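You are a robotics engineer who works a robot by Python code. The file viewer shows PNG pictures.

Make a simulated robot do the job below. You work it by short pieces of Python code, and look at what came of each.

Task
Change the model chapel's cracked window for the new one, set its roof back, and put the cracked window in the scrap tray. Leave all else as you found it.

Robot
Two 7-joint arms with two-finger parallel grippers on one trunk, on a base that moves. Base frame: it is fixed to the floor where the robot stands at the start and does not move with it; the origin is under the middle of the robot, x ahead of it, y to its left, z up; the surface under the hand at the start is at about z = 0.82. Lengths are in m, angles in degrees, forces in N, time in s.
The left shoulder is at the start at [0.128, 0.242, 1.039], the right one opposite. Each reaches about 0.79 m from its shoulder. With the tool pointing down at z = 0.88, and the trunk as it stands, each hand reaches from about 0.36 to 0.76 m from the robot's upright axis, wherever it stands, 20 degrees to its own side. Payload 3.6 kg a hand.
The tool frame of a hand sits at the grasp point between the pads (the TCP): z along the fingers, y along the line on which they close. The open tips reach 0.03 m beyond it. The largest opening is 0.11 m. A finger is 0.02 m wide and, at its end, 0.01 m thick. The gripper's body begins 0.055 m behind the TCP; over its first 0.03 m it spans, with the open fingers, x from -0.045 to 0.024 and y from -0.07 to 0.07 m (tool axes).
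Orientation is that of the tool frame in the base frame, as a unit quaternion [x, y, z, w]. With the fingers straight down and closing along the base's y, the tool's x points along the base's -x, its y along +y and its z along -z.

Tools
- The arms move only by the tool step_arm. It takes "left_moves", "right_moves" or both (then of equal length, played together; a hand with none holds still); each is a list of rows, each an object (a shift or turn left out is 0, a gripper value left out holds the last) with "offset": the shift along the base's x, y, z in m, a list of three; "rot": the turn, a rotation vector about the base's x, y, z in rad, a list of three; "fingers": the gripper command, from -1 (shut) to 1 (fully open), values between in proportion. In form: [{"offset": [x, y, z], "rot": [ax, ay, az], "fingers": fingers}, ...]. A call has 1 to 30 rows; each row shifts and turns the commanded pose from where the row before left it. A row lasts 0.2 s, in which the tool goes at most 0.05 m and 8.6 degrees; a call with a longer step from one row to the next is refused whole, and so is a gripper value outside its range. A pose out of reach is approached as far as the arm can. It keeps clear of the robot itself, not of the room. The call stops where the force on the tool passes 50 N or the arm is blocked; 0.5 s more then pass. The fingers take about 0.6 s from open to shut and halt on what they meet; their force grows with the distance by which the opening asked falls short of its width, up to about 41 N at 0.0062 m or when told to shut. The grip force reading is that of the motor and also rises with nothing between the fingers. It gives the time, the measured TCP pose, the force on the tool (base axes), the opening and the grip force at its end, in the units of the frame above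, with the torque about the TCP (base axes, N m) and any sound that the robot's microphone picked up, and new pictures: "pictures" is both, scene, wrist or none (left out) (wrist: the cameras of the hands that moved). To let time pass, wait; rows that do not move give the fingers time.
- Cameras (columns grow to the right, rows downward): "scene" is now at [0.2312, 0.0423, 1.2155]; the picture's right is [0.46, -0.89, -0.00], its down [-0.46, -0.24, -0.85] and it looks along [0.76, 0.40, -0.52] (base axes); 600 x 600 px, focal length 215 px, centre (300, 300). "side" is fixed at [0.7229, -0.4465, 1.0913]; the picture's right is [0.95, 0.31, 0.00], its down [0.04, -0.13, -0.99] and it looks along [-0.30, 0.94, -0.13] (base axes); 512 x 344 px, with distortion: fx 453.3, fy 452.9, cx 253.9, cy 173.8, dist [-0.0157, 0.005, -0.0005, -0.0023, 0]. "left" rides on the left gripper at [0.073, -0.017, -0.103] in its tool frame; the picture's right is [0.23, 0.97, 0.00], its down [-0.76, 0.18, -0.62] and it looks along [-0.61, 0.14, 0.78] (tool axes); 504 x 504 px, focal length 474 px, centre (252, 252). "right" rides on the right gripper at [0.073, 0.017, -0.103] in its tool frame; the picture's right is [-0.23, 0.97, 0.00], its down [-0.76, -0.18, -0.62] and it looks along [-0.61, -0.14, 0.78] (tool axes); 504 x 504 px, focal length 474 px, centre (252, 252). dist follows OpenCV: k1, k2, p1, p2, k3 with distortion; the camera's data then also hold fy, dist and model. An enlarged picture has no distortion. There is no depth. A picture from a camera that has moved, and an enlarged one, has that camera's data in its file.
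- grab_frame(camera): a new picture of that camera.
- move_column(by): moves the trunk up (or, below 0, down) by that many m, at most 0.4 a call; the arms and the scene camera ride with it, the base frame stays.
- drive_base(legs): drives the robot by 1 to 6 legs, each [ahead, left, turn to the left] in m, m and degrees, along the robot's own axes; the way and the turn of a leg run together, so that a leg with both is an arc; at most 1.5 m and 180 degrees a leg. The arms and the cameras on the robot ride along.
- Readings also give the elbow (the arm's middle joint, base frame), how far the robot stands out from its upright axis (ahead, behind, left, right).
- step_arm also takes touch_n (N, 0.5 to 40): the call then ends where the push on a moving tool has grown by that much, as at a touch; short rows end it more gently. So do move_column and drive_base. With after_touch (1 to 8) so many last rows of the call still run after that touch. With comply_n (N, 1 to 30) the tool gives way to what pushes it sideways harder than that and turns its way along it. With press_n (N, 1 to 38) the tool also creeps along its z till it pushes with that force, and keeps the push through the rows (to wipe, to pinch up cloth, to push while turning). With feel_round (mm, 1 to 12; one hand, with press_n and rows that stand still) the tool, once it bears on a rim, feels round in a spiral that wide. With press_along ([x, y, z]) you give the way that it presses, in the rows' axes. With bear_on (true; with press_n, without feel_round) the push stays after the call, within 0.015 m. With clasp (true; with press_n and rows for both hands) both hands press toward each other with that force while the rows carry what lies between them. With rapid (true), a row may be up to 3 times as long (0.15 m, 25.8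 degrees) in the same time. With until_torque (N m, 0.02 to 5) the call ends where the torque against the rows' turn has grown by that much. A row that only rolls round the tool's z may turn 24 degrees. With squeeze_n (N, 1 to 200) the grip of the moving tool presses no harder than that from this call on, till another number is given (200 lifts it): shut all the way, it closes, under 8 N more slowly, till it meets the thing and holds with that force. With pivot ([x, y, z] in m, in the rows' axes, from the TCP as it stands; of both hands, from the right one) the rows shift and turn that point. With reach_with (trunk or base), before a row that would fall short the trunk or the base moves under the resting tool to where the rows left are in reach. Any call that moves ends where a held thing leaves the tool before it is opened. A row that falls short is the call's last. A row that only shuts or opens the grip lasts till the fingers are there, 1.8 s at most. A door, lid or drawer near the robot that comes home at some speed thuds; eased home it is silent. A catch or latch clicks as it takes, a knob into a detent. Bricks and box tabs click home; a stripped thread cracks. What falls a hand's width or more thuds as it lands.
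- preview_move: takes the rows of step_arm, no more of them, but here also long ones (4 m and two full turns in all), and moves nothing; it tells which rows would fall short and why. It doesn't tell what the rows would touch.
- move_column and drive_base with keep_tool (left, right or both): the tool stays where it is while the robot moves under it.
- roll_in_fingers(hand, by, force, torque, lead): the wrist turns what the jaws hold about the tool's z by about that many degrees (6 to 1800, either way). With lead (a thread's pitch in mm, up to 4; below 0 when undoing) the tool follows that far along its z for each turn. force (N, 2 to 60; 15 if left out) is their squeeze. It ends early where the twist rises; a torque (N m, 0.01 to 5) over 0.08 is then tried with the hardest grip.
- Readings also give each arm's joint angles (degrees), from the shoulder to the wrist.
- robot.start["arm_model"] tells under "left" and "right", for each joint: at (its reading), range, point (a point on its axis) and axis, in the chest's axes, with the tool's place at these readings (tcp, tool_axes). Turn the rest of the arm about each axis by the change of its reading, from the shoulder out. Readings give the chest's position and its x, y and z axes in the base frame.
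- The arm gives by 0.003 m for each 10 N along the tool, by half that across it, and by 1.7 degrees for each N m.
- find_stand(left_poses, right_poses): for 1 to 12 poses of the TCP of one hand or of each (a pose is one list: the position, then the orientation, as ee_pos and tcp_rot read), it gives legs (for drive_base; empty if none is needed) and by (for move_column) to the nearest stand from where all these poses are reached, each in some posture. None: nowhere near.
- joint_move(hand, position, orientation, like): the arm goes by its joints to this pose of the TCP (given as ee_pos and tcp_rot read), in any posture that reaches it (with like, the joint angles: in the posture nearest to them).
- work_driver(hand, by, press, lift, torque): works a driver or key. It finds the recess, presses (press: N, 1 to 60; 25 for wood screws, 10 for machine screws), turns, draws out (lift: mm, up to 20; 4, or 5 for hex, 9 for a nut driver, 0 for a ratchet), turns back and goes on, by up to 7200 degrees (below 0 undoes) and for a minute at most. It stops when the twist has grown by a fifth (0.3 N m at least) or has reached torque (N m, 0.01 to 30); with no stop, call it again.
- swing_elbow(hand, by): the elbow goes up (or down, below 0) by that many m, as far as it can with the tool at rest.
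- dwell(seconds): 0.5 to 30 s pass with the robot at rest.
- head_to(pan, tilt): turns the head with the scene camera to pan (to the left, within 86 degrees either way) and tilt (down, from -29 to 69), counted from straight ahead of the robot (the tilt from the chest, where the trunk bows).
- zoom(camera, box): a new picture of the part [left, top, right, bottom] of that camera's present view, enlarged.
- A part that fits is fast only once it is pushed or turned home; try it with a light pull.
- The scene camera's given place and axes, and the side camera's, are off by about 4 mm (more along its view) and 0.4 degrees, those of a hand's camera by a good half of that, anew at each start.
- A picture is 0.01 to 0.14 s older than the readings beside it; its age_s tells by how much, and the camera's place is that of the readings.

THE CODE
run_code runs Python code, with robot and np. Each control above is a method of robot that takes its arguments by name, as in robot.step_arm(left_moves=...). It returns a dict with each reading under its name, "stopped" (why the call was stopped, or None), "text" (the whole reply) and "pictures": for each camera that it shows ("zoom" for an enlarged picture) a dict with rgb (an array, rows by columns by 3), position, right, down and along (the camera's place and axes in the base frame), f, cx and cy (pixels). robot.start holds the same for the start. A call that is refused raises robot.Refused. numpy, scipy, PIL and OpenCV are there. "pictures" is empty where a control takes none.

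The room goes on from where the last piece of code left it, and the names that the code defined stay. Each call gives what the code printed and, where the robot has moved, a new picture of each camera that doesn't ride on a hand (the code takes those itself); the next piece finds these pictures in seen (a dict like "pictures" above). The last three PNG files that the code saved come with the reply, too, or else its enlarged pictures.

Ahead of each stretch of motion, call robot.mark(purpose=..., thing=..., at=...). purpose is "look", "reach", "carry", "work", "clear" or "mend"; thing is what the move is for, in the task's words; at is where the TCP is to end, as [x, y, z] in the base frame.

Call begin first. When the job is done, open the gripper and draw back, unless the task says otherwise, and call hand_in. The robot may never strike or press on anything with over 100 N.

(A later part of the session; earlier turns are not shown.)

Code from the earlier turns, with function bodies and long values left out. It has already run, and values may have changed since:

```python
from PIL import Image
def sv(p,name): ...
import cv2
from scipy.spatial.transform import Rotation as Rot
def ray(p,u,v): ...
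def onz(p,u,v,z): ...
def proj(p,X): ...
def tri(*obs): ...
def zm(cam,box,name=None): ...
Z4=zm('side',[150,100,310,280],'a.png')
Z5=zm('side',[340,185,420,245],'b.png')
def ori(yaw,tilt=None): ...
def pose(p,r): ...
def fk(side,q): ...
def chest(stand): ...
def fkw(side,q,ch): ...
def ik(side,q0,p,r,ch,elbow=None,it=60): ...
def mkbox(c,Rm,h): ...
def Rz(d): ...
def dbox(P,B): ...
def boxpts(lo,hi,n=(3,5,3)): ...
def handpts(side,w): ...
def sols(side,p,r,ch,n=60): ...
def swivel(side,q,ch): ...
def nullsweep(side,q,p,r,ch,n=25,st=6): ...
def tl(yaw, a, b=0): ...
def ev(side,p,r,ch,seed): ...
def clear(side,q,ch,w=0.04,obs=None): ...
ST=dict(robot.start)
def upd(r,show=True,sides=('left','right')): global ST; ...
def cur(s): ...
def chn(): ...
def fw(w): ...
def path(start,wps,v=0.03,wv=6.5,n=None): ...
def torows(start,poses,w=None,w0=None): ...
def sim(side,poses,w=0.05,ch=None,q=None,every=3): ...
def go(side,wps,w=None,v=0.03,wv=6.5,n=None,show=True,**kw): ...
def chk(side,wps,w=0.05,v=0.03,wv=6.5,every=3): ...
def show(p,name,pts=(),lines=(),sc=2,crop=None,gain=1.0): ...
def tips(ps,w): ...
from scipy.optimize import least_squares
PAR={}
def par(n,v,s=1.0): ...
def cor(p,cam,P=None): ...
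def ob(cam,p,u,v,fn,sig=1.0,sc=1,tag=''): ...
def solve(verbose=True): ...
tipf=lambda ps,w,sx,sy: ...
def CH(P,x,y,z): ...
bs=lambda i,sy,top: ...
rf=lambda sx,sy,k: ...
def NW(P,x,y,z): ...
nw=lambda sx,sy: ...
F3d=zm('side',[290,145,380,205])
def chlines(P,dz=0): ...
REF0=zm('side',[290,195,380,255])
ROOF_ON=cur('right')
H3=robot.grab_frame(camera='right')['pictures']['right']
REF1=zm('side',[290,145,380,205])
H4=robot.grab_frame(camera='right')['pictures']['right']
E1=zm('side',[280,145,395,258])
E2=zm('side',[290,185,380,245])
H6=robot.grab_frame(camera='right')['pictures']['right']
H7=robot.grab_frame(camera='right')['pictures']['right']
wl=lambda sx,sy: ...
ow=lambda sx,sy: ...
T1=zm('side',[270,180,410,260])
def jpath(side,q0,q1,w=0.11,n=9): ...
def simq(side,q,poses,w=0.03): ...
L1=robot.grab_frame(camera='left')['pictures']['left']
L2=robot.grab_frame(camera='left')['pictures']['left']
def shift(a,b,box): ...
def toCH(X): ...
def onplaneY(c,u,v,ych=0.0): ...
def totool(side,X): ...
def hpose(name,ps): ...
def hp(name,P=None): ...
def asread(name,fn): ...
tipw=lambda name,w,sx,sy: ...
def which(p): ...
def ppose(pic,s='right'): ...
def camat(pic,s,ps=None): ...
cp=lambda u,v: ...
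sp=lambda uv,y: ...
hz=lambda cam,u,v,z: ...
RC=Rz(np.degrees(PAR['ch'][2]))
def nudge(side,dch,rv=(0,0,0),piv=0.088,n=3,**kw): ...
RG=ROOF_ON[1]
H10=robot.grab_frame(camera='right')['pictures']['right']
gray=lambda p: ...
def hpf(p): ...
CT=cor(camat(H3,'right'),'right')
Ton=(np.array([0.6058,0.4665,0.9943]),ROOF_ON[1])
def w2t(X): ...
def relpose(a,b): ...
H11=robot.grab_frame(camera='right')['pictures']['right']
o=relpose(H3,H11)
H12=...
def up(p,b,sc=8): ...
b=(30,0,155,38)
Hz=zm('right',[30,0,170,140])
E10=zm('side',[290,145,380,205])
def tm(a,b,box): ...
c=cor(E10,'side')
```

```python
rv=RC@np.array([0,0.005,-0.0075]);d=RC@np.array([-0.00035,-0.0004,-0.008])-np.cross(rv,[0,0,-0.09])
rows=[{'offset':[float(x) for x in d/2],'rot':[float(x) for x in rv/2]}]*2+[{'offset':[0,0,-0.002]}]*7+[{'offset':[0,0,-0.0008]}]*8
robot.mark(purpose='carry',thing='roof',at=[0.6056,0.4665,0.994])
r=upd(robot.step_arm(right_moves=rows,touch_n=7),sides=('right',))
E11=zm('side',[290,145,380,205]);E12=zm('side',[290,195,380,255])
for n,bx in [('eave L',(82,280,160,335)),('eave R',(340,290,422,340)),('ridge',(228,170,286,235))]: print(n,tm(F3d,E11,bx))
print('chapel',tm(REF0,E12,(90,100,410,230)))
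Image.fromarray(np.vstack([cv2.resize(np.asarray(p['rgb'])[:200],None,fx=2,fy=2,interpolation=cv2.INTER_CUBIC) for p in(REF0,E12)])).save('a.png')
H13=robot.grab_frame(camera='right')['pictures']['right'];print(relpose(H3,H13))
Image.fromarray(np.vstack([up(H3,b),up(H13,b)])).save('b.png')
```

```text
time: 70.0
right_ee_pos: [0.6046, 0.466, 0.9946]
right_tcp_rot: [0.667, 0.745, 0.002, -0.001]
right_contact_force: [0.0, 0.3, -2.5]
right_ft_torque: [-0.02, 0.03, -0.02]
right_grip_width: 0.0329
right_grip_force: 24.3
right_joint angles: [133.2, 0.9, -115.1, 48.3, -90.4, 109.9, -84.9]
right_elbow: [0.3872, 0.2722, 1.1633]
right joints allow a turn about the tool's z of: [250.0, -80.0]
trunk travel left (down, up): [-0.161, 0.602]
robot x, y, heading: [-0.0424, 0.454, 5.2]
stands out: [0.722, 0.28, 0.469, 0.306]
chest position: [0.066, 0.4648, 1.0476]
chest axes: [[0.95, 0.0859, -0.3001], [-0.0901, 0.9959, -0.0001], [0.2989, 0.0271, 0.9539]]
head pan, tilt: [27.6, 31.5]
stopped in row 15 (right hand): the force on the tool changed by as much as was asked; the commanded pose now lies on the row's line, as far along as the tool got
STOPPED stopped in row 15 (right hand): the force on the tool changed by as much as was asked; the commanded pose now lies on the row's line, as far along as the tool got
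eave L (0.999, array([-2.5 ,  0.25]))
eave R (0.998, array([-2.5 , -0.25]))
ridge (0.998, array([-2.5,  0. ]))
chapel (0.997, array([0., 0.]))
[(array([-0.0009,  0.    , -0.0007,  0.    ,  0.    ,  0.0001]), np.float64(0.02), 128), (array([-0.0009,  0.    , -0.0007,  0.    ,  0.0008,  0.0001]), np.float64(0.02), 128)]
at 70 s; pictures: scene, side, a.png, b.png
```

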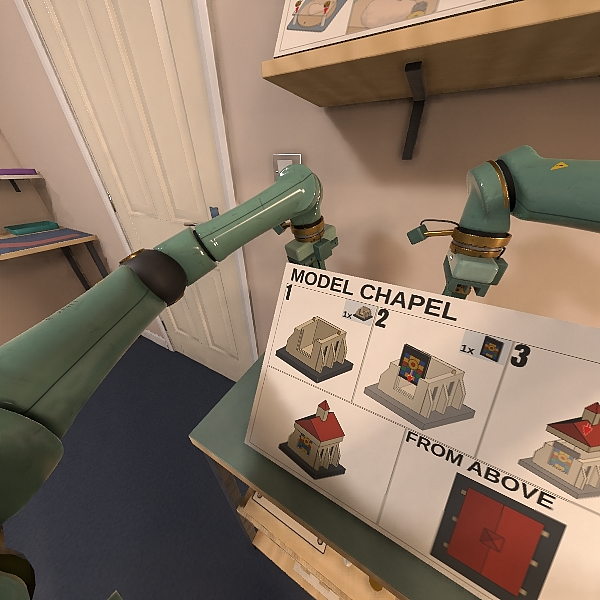

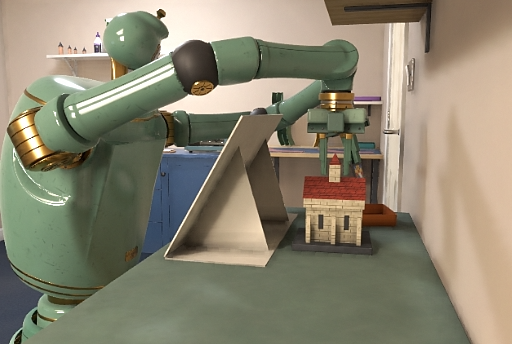

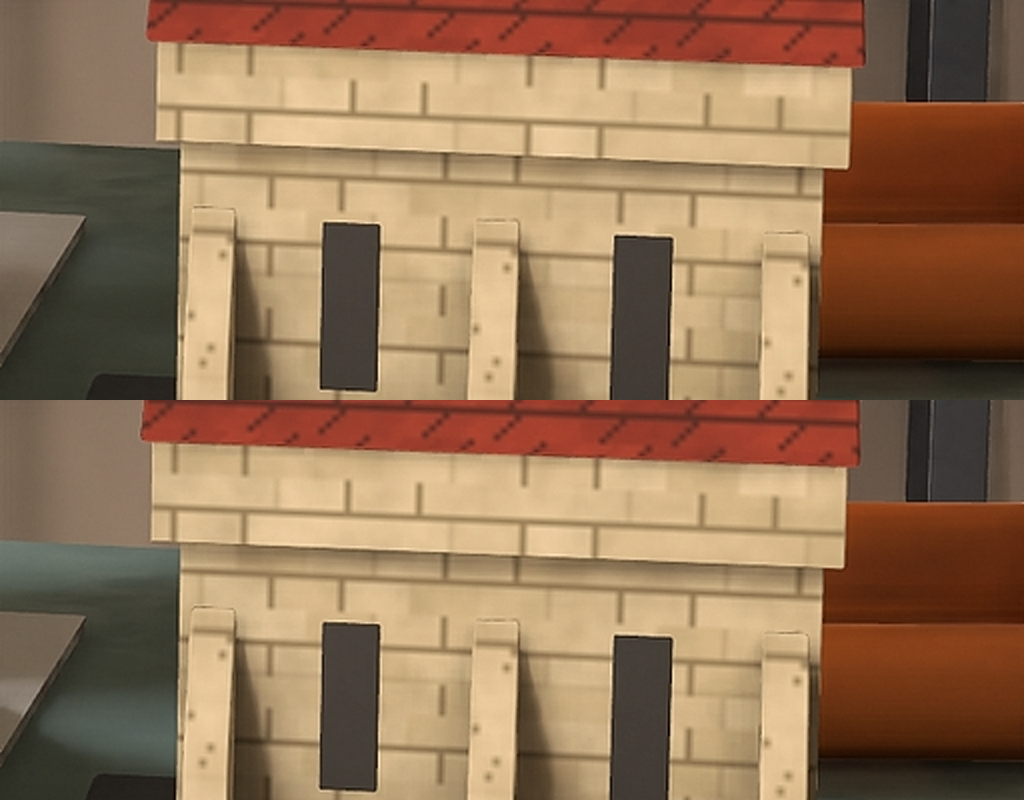

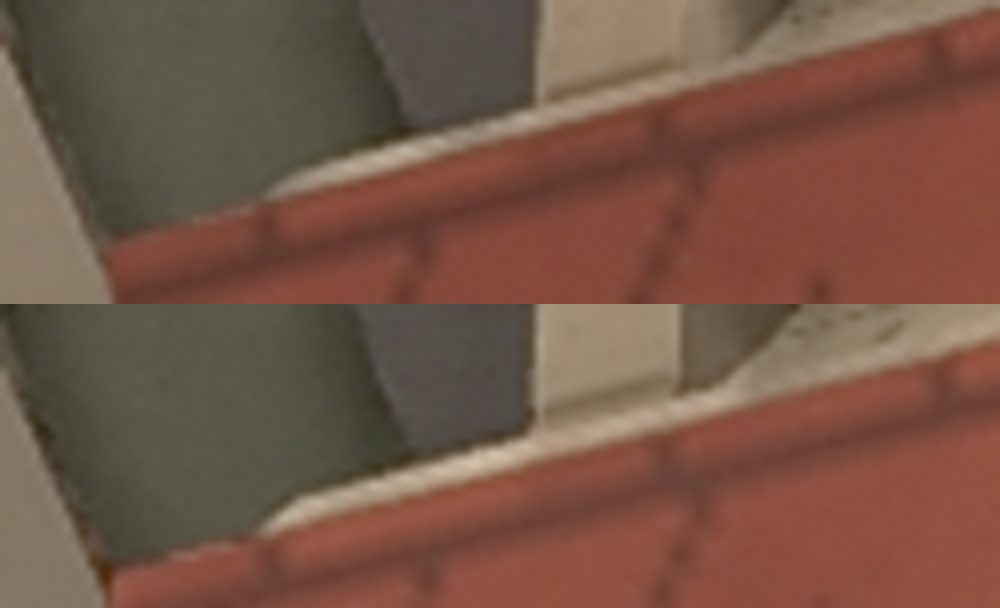

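```python
robot.mark(purpose='clear',thing='roof',at=[0.6054,0.466,0.994])
r=upd(robot.step_arm(right_moves=[{'offset':[0.0006,0.0001,-0.0003]},{'fingers':fw(0.06)}]),False);print(ST['right_grip_width'],r['stopped'])
L7=robot.grab_frame(camera='left')['pictures']['left']
tc=np.array([0.649,0.701,0.851]);RT=Rz(15.5)
cs=[tc+RT@[a*0.062,b_*0.058,0] for a,b_ in[(-1,-1),(1,-1),(1,1),(-1,1)]];ln=[(cs[i],cs[(i+1)%4]) for i in range(4)]
show(cor(L7,'left'),'a.png',lines=ln);show(cor(L2,'left'),'b.png',lines=ln,sc=1);show(cor(L1,'left'),'c.png',lines=ln,sc=1)
Image.fromarray(np.hstack([np.array(Image.open('b.png')),np.array(Image.open('c.png'))])).save('b.png')
show(cor(T1,'side'),'c.png',lines=ln)
```

```text
0.0603 None
at 71 s; pictures: scene, side, a.png, b.png, c.png
```

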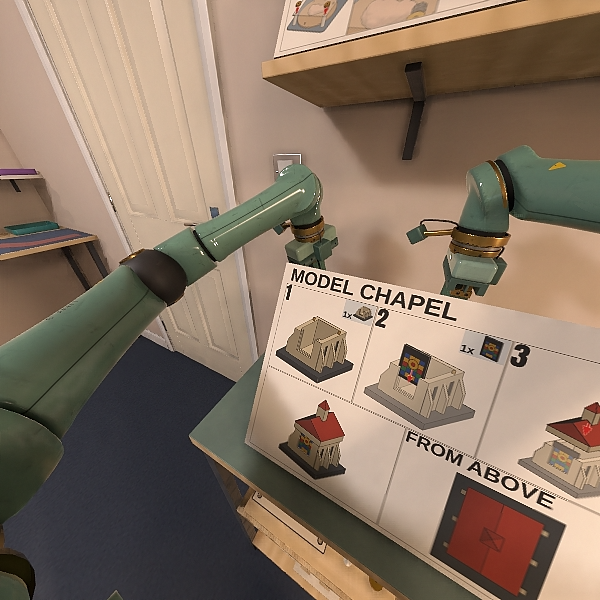

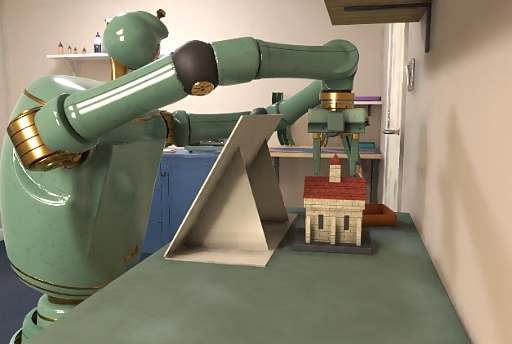

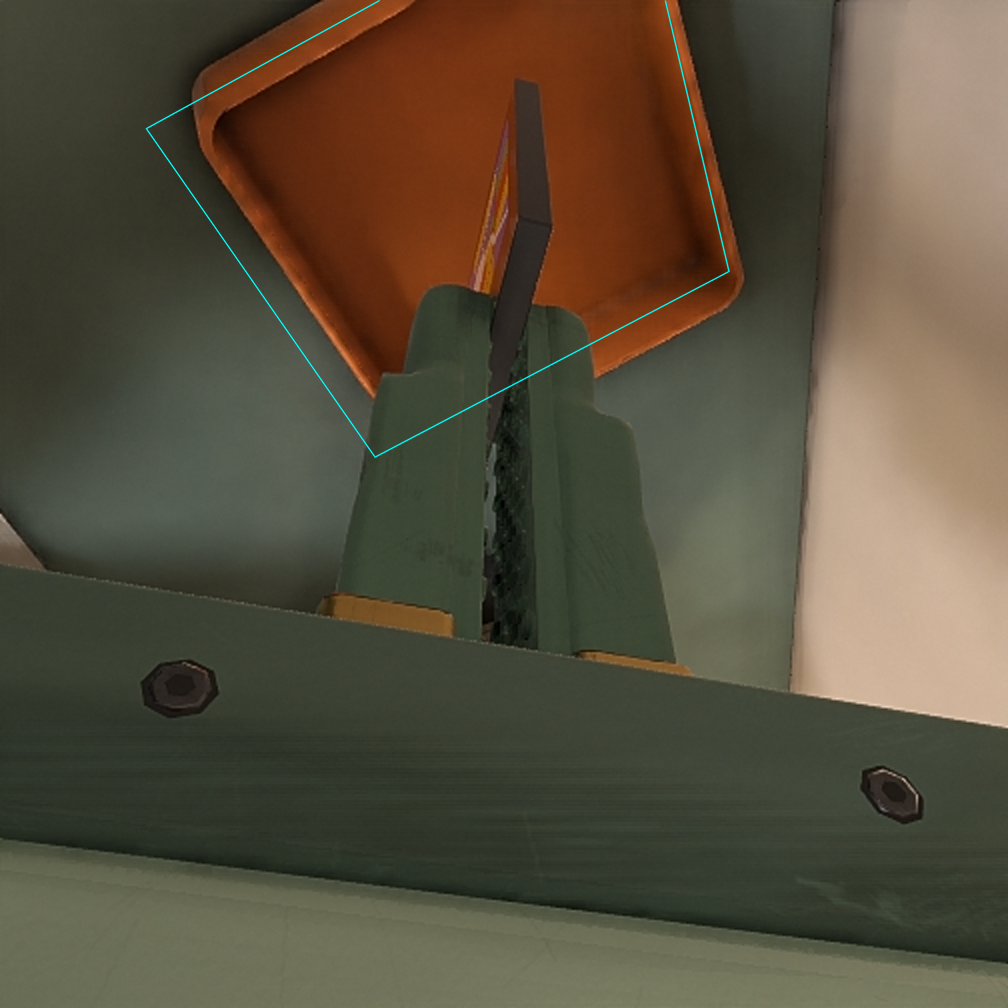

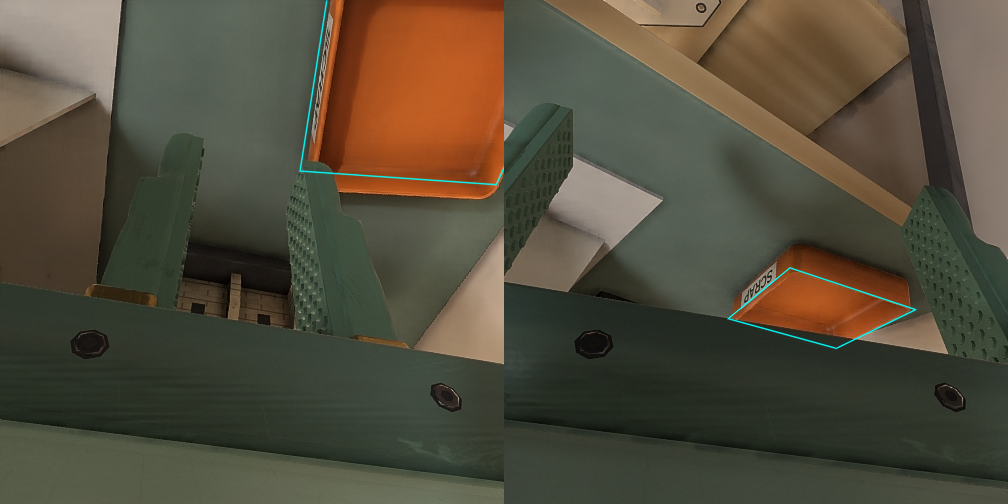

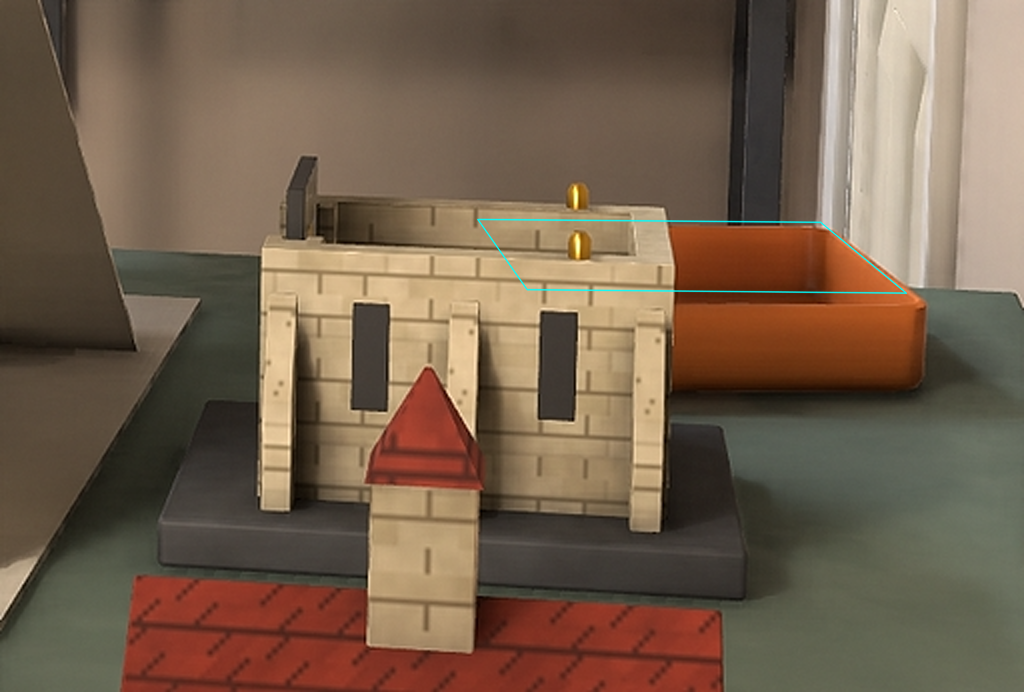

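```python
c=cor(L7,'left')
for n,uv in dict(mx=(300,290),px=(712,130),my=(660,345),py=(320,55)).items(): print(n,RT.T@(onz(c,uv[0]/2,uv[1]/2,0.851)-tc))
tc2=np.array([0.655,0.695,0.824])
phi=-38;dirv=np.array([np.cos(np.radians(phi)),np.sin(np.radians(phi)),0]);RL=tl(phi-90,0,50);ax=RL.apply([0,0,1]);print(ax)
edge=tc2+0.03*dirv+[0,0,0.002];PL=edge-0.091*ax;print(PL)
wpl=[(PL+[0,0.004,0.055],tl(phi-86,0,38)),(PL+[0,0,0.010],RL)]
q=chk('left',wpl,w=0.005,v=0.02,wv=5,every=1)
sim('left',[(PL,RL),(PL-0.04*ax+[0,0,0.015],RL),(PL+[-0.05,0.07,0.09],RL)],w=0.03,q=q,every=1)
for p,r in path(cur('left'),wpl,0.02,5)[-6:]:
    print([ (RT.T@(p+r.apply([sx*0.026,0,0.091])-tc2)).round(3) for sx in(-1,1)])
wpr=[([0.61,0.43,1.012],RG),([0.615,0.30,1.025],RG),([0.58,0.15,1.025],RG)]
chk('right',wpr,w=0.06)
```

```text
mx [-0.0528  0.0047  0.    ]
px [ 0.0664 -0.0113  0.    ]
my [ 0.0346 -0.0716  0.    ]
py [-0.0192  0.0539  0.    ]
[ 0.6037 -0.4716 -0.6428]
[0.6237 0.7194 0.8845]
10 rows
0 [0.615 0.736 0.986] [ 107.   34.  -65.   75.  117. -117.  -38.] e0.000 sw-21 {'card': (0.071, 0.079)}
1 [0.617 0.734 0.982] [ 105.   35.  -63.   77.  115. -114.  -41.] e0.000 sw-22 {'card': (0.071, 0.081)}
2 [0.619 0.731 0.975] [ 101.   36.  -60.   80.  111. -109.  -46.] e0.000 sw-24 {'card': (0.07, 0.075)}
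3 [0.622 0.728 0.965] [  98.   38.  -57.   82.  107. -104.  -51.] e0.000 sw-26 {'card': (0.07, 0.067)}
4 [0.623 0.726 0.954] [ 94.  39. -55.  85. 104. -98. -56.] e0.000 sw-27 {'card': (0.071, 0.06)}
5 [0.624 0.724 0.943] [ 90.  40. -52.  87. 101. -93. -62.] e0.000 sw-29 {'card': (0.073, 0.057)}
6 [0.624 0.722 0.929] [ 85.  41. -50.  89.  98. -86. -67.] e0.000 sw-30 {'card': (0.078, 0.057), 'table': (0.124, 0.074)}
7 [0.624 0.721 0.913] [ 80.  42. -47.  91.  95. -79. -72.] e0.000 sw-30 {'card': (0.087, 0.064), 'table': (0.114, 0.058)}
8 [0.624 0.72  0.901] [ 76.  43. -46.  92.  93. -74. -77.] e0.000 sw-31 {'card': (0.096, 0.073), 'table': (0.107, 0.047)}
9 [0.624 0.719 0.894] [ 74.  43. -45.  92.  93. -72. -79.] e0.000 sw-31 {'card': (0.101, 0.078), 'table': (0.103, 0.041)}
every row is in reach
0 [0.624 0.719 0.884] [ 73.  43. -45.  92.  92. -70. -80.] e0.000 sw-31 {'table': (0.1, 0.021)}
1 [0.6   0.738 0.925] [ 76.  49. -43.  98.  97. -75. -76.] e0.000 sw-30 {'card': (0.093, 0.07), 'table': (0.124, 0.062)}
2 [0.574 0.789 0.974] [ 79.  57. -40.  99. 109. -80. -78.] e0.000 sw-29 {}
[array([-0.007, -0.016,  0.054]), array([0.03 , 0.02 , 0.054])]
[array([-0.006, -0.022,  0.046]), array([0.033, 0.012, 0.046])]
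[array([-0.005, -0.028,  0.037]), array([0.035, 0.005, 0.037])]
[array([-0.004, -0.034,  0.025]), array([ 0.037, -0.002,  0.025])]
[array([-0.003, -0.038,  0.017]), array([ 0.038, -0.007,  0.016])]
[array([-0.003, -0.04 ,  0.012]), array([ 0.039, -0.009,  0.012])]
13 rows
2 [0.611 0.414 1.015] [ 136.    8. -116.   53.  -91.  111.  -89.] e0.000 sw32 {'card': (0.066, 0.075), 'shelf': (0.093, 0.071), 'chapel': (0.26, 0.075)}
5 [0.615 0.324 1.024] [ 140.   21. -119.   61.  -92.  111.  -94.] e0.000 sw29 {'card': (0.098, 0.069), 'shelf': (0.084, 0.062)}
8 [0.607 0.236 1.025] [ 143.   32. -123.   68.  -94.  111. -100.] e0.000 sw26 {'card': (0.135, 0.069), 'shelf': (0.084, 0.061)}
11 [0.584 0.16  1.025] [ 149.   43. -127.   75.  -97.  112. -106.] e0.000 sw22 {'shelf': (0.084, 0.061)}
12 [0.58  0.15  1.025] [ 150.   44. -128.   76.  -98.  113. -106.] e0.000 sw22 {'shelf': (0.084, 0.061)}
every row is in reach
at 71 s; pictures: scene, side
```

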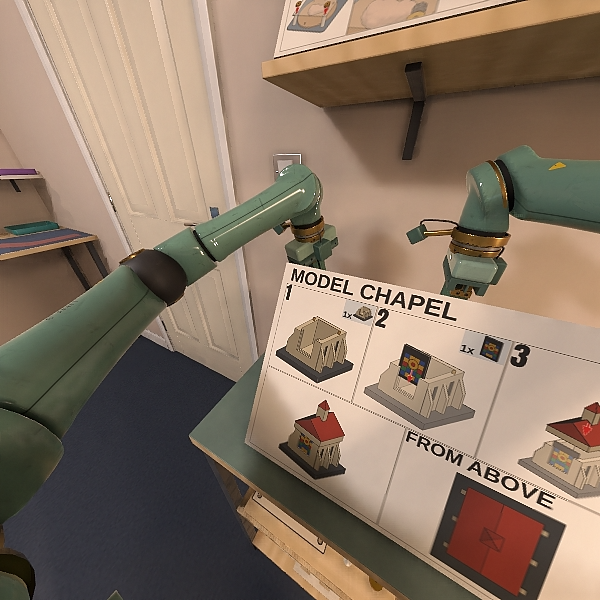

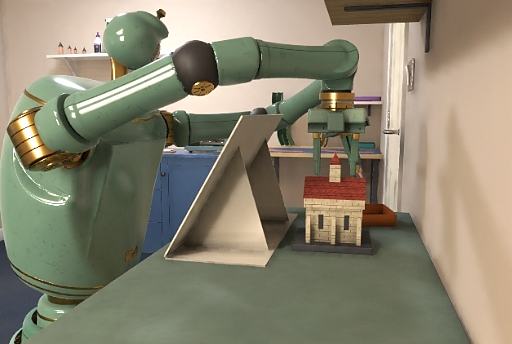

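```python
PL=PL+[0.002,-0.001,0]
wpl=[(PL+[0,0.004,0.055],tl(phi-86,0,38)),(PL+[0,0,0.009],RL)]
sr=cur('right');pr=path(sr,wpr);sl=cur('left');pl=path(sl,wpl,0.02,5,n=len(pr))
robot.mark(purpose='carry',thing='cracked window',at=[float(x) for x in PL])
r=upd(robot.step_arm(left_moves=torows(sl,pl),right_moves=torows(sr,pr)),False);print(r['stopped'],ST['left_ee_pos'],ST['right_ee_pos'],ST['left_contact_force'])
if not r['stopped']:
    r=upd(robot.step_arm(left_moves=[{'offset':[0,0,-0.002]}]*3+[{'offset':[0,0,-0.001]}]*7,touch_n=2.5),sides=('left',))
L8=robot.grab_frame(camera='left')['pictures']['left'];show(L8,'a.png',gain=1.3)
T2=zm('side',[280,145,410,260]);show(T2,'b.png')
```

```text
None [0.6241, 0.7182, 0.8932] [0.5804, 0.1482, 1.0248] [-0.3, 1.2, -1.2]
time: 76.1
left_ee_pos: [0.6258, 0.7185, 0.8828]
left_tcp_rot: [0.814, 0.398, 0.185, 0.381]
left_contact_force: [-0.1, 0.6, -0.3]
left_ft_torque: [0.03, -0.05, 0.04]
left_grip_width: 0.004
left_grip_force: 21.9
left_joint angles: [73.2, 42.7, -44.8, 91.6, 91.7, -70.1, -80.1]
left_elbow: [0.2567, 0.9218, 0.9217]
left joints allow a turn about the tool's z of: [90.0, -250.0]
trunk travel left (down, up): [-0.161, 0.602]
robot x, y, heading: [-0.0423, 0.454, 5.2]
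stands out: [0.717, 0.28, 0.517, 0.52]
chest position: [0.0658, 0.4646, 1.0476]
chest axes: [[0.9501, 0.0859, -0.2999], [-0.0901, 0.9959, 0.0], [0.2986, 0.027, 0.954]]
head pan, tilt: [27.6, 31.5]
stopped in row 10 (left hand): the force on the tool changed by as much as was asked; the commanded pose now lies on the row's line, as far along as the tool got
STOPPED stopped in row 10 (left hand): the force on the tool changed by as much as was asked; the commanded pose now lies on the row's line, as far along as the tool got
at 76 s; pictures: scene, side, a.png, b.png
```

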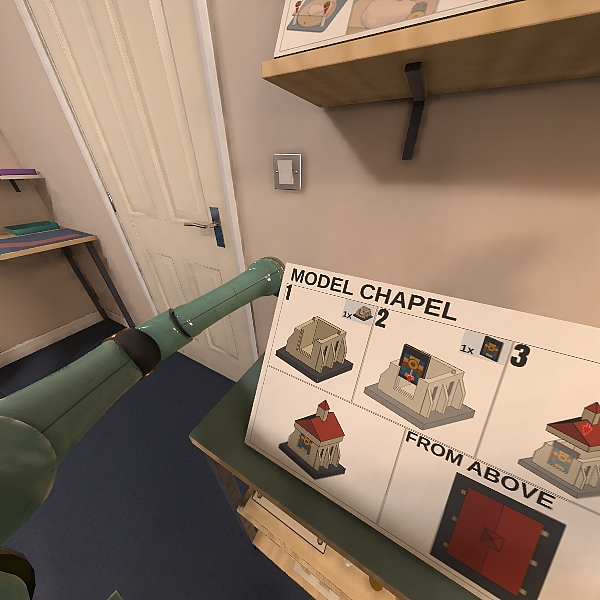

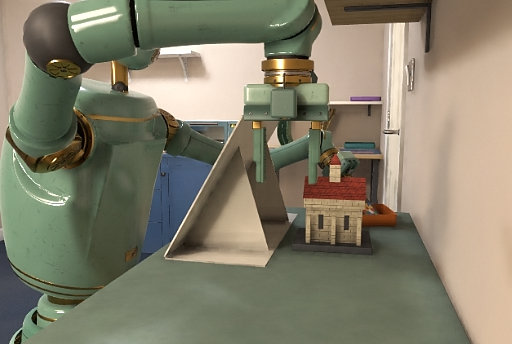

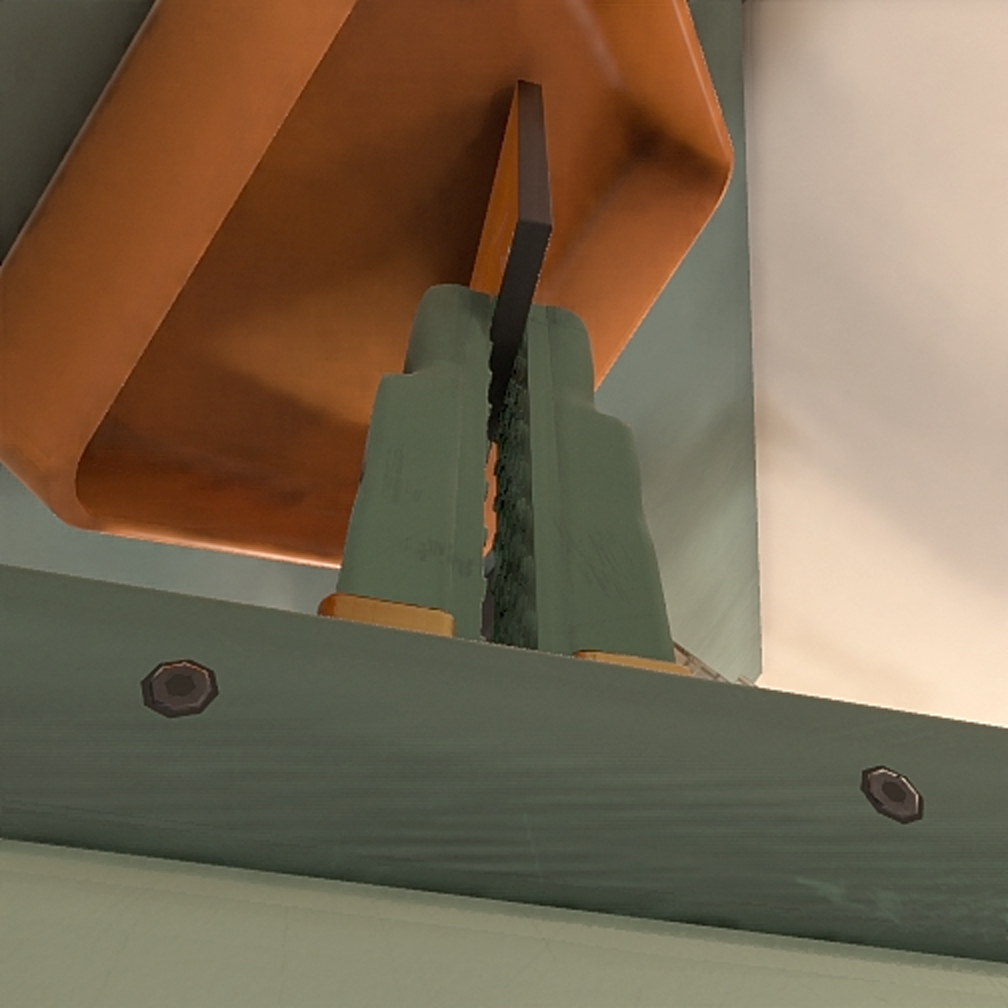

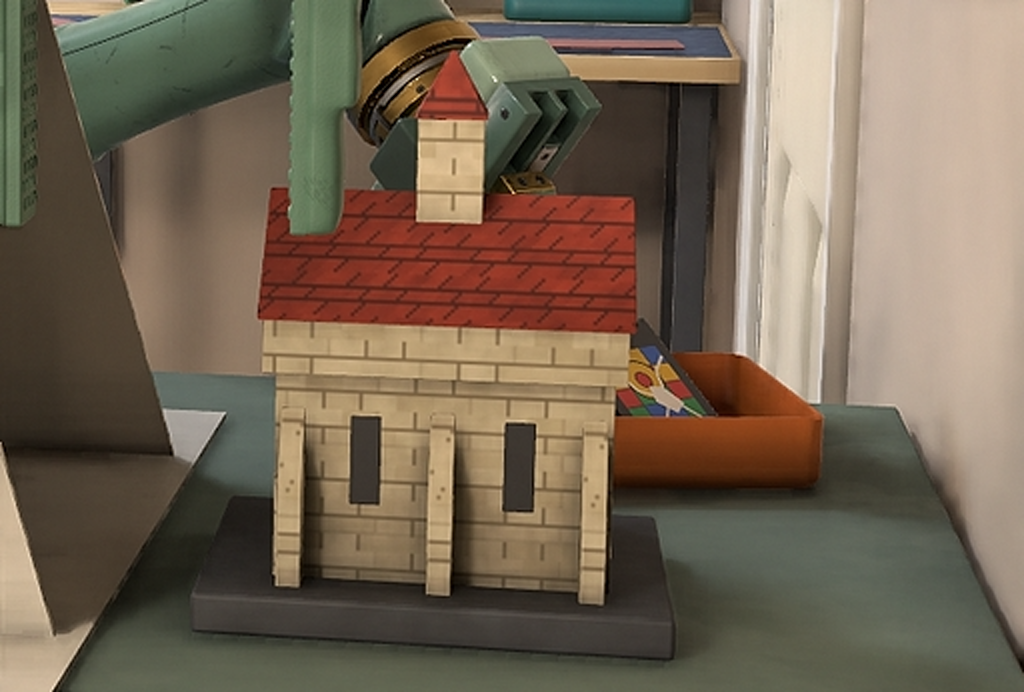

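```python
s=cur('left');p1=s[0]-0.02*ax
wp=[(p1-0.03*ax+[0,0,0.02],RL),([0.55,0.80,0.995],tl(-122,0,36))]
ps=[s,(s[0]-0.006*ax,s[1]),(p1,s[1])]+path((p1,s[1]),wp)
sim('left',ps,0.06,every=2)
rows=torows(s,ps);rows[0]={'fingers':fw(0.033)};rows[5]['fingers']=fw(0.06)
robot.mark(purpose='clear',thing='cracked window',at=[0.55,0.80,0.995])
r=upd(robot.step_arm(left_moves=rows),sides=('left',))
L9=robot.grab_frame(camera='left')['pictures']['left'];show(L9,'a.png',gain=1.3)
E13=zm('side',[290,145,380,205]);E14=zm('side',[290,195,380,255]);Z4c=zm('side',[150,100,310,280]);Z5c=zm('side',[340,185,420,245])
for n,bx in [('eave L',(82,280,160,335)),('eave R',(340,290,422,340)),('ridge',(228,170,286,235))]: print(n,tm(F3d,E13,bx))
print('chapel',tm(REF0,E14,(90,100,410,230)),'card',tm(Z4,Z4c,(125,270,345,330)),'tray',tm(Z5,Z5c,(280,150,365,245)))
T3=zm('side',[270,140,420,262]);show(T3,'b.png')
```

```text
1 [0.622 0.721 0.887] [ 73.  43. -45.  92.  92. -70. -80.] e0.000 sw-31 {'table': (0.102, 0.012)}
3 [0.61  0.73  0.904] [ 74.  46. -44.  95.  95. -72. -78.] e0.000 sw-30 {'card': (0.098, 0.075), 'table': (0.113, 0.029)}
5 [0.591 0.747 0.943] [ 78.  50. -44.  99. 100. -78. -73.] e0.000 sw-29 {'card': (0.091, 0.068), 'table': (0.134, 0.068)}
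7 [0.565 0.779 0.98 ] [ 88.  55. -47. 100. 110. -93. -62.] e0.000 sw-27 {}
9 [0.55  0.8   0.995] [  92.   57.  -49.   99.  116. -100.  -58.] e0.000 sw-26 {}
time: 78.8
left_ee_pos: [0.5503, 0.801, 0.993]
left_tcp_rot: [0.833, 0.46, 0.149, 0.269]
left_contact_force: [-0.6, 0.6, 0.6]
left_ft_torque: [0.02, 0.0, -0.03]
left_grip_width: 0.0602
left_grip_force: 0.2
left_joint angles: [92.2, 56.9, -48.7, 98.8, 116.1, -100.3, -58.7]
left_elbow: [0.2257, 0.9705, 1.0123]
left joints allow a turn about the tool's z of: [120.0, -240.0]
trunk travel left (down, up): [-0.161, 0.602]
robot x, y, heading: [-0.0423, 0.454, 5.2]
stands out: [0.667, 0.28, 0.567, 0.52]
chest position: [0.0658, 0.4647, 1.0476]
chest axes: [[0.9501, 0.0859, -0.2999], [-0.0901, 0.9959, -0.0001], [0.2987, 0.0271, 0.954]]
head pan, tilt: [27.6, 31.5]
eave L (0.998, array([-0.75, -0.25]))
eave R (0.998, array([-0.75, -0.25]))
ridge (0.997, array([-0.75, -0.25]))
chapel (0.993, array([0., 0.])) card (0.925, array([0., 0.])) tray (0.955, array([0.5 , 0.25]))
at 79 s; pictures: scene, side, a.png, b.png
```

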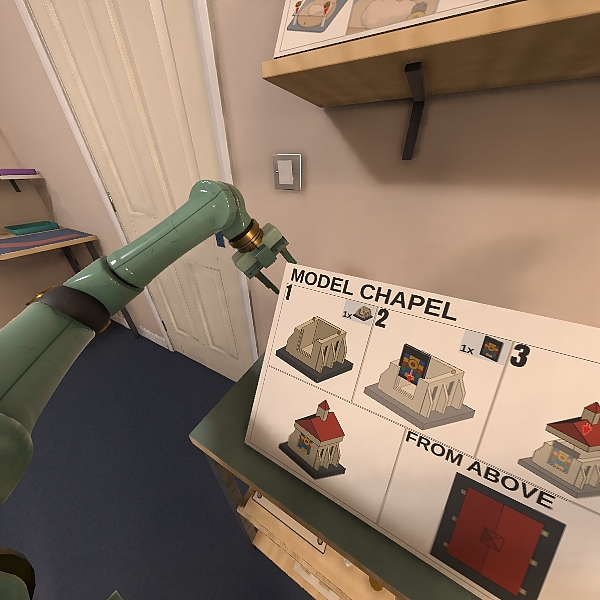

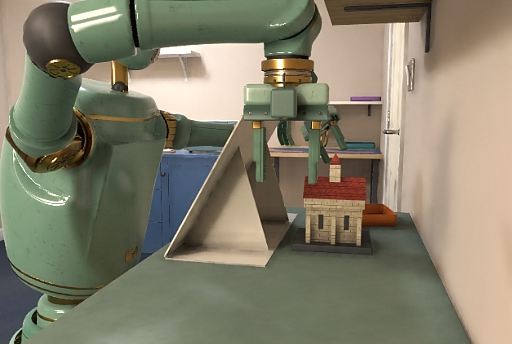

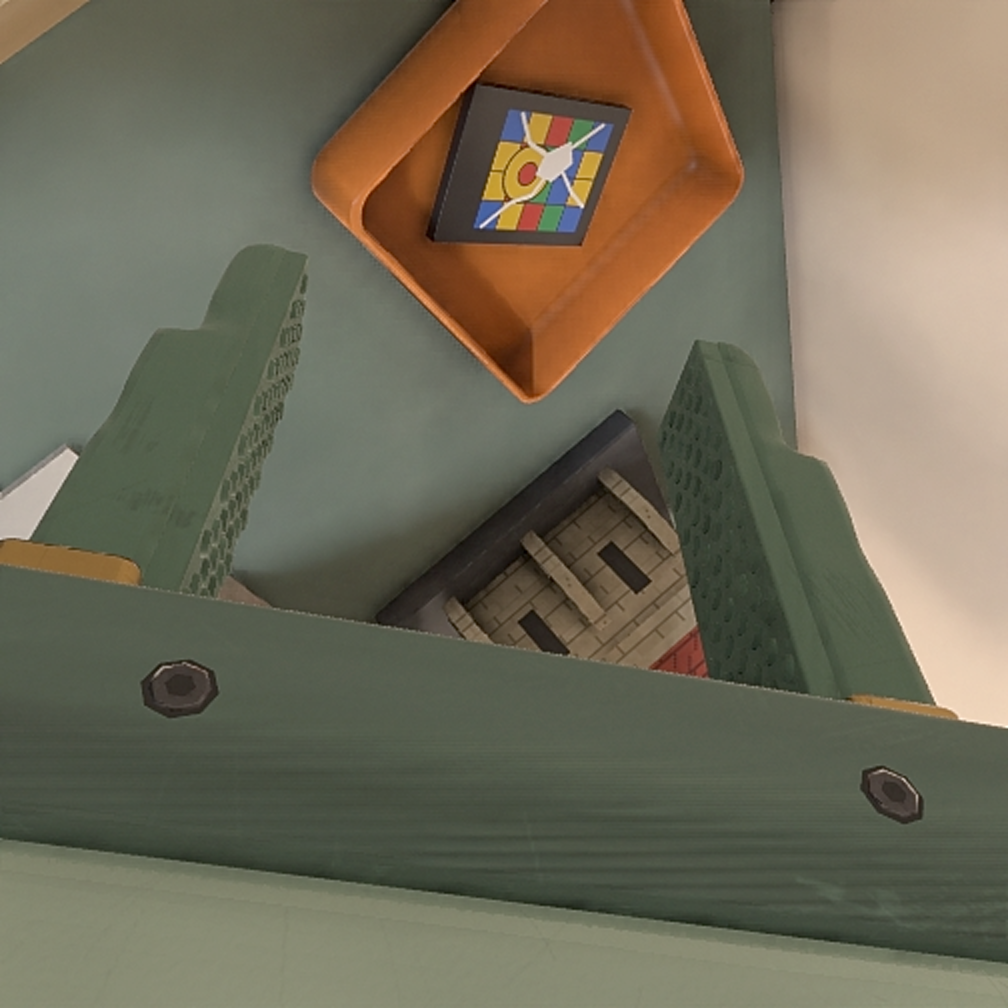

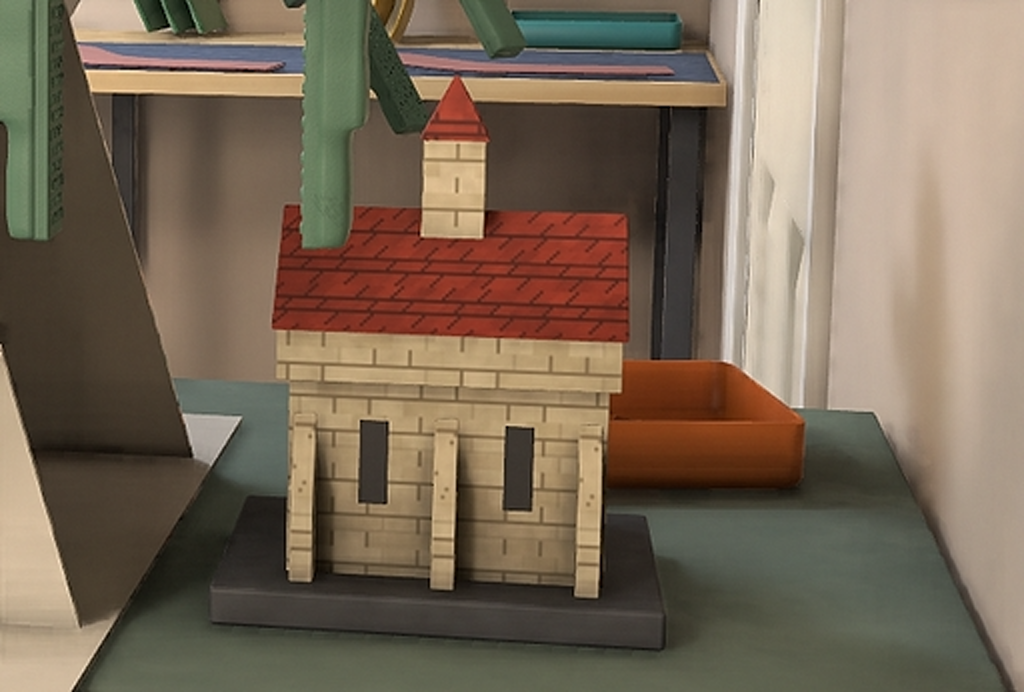

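Request:
hand_in()

```text
Handed in.
```

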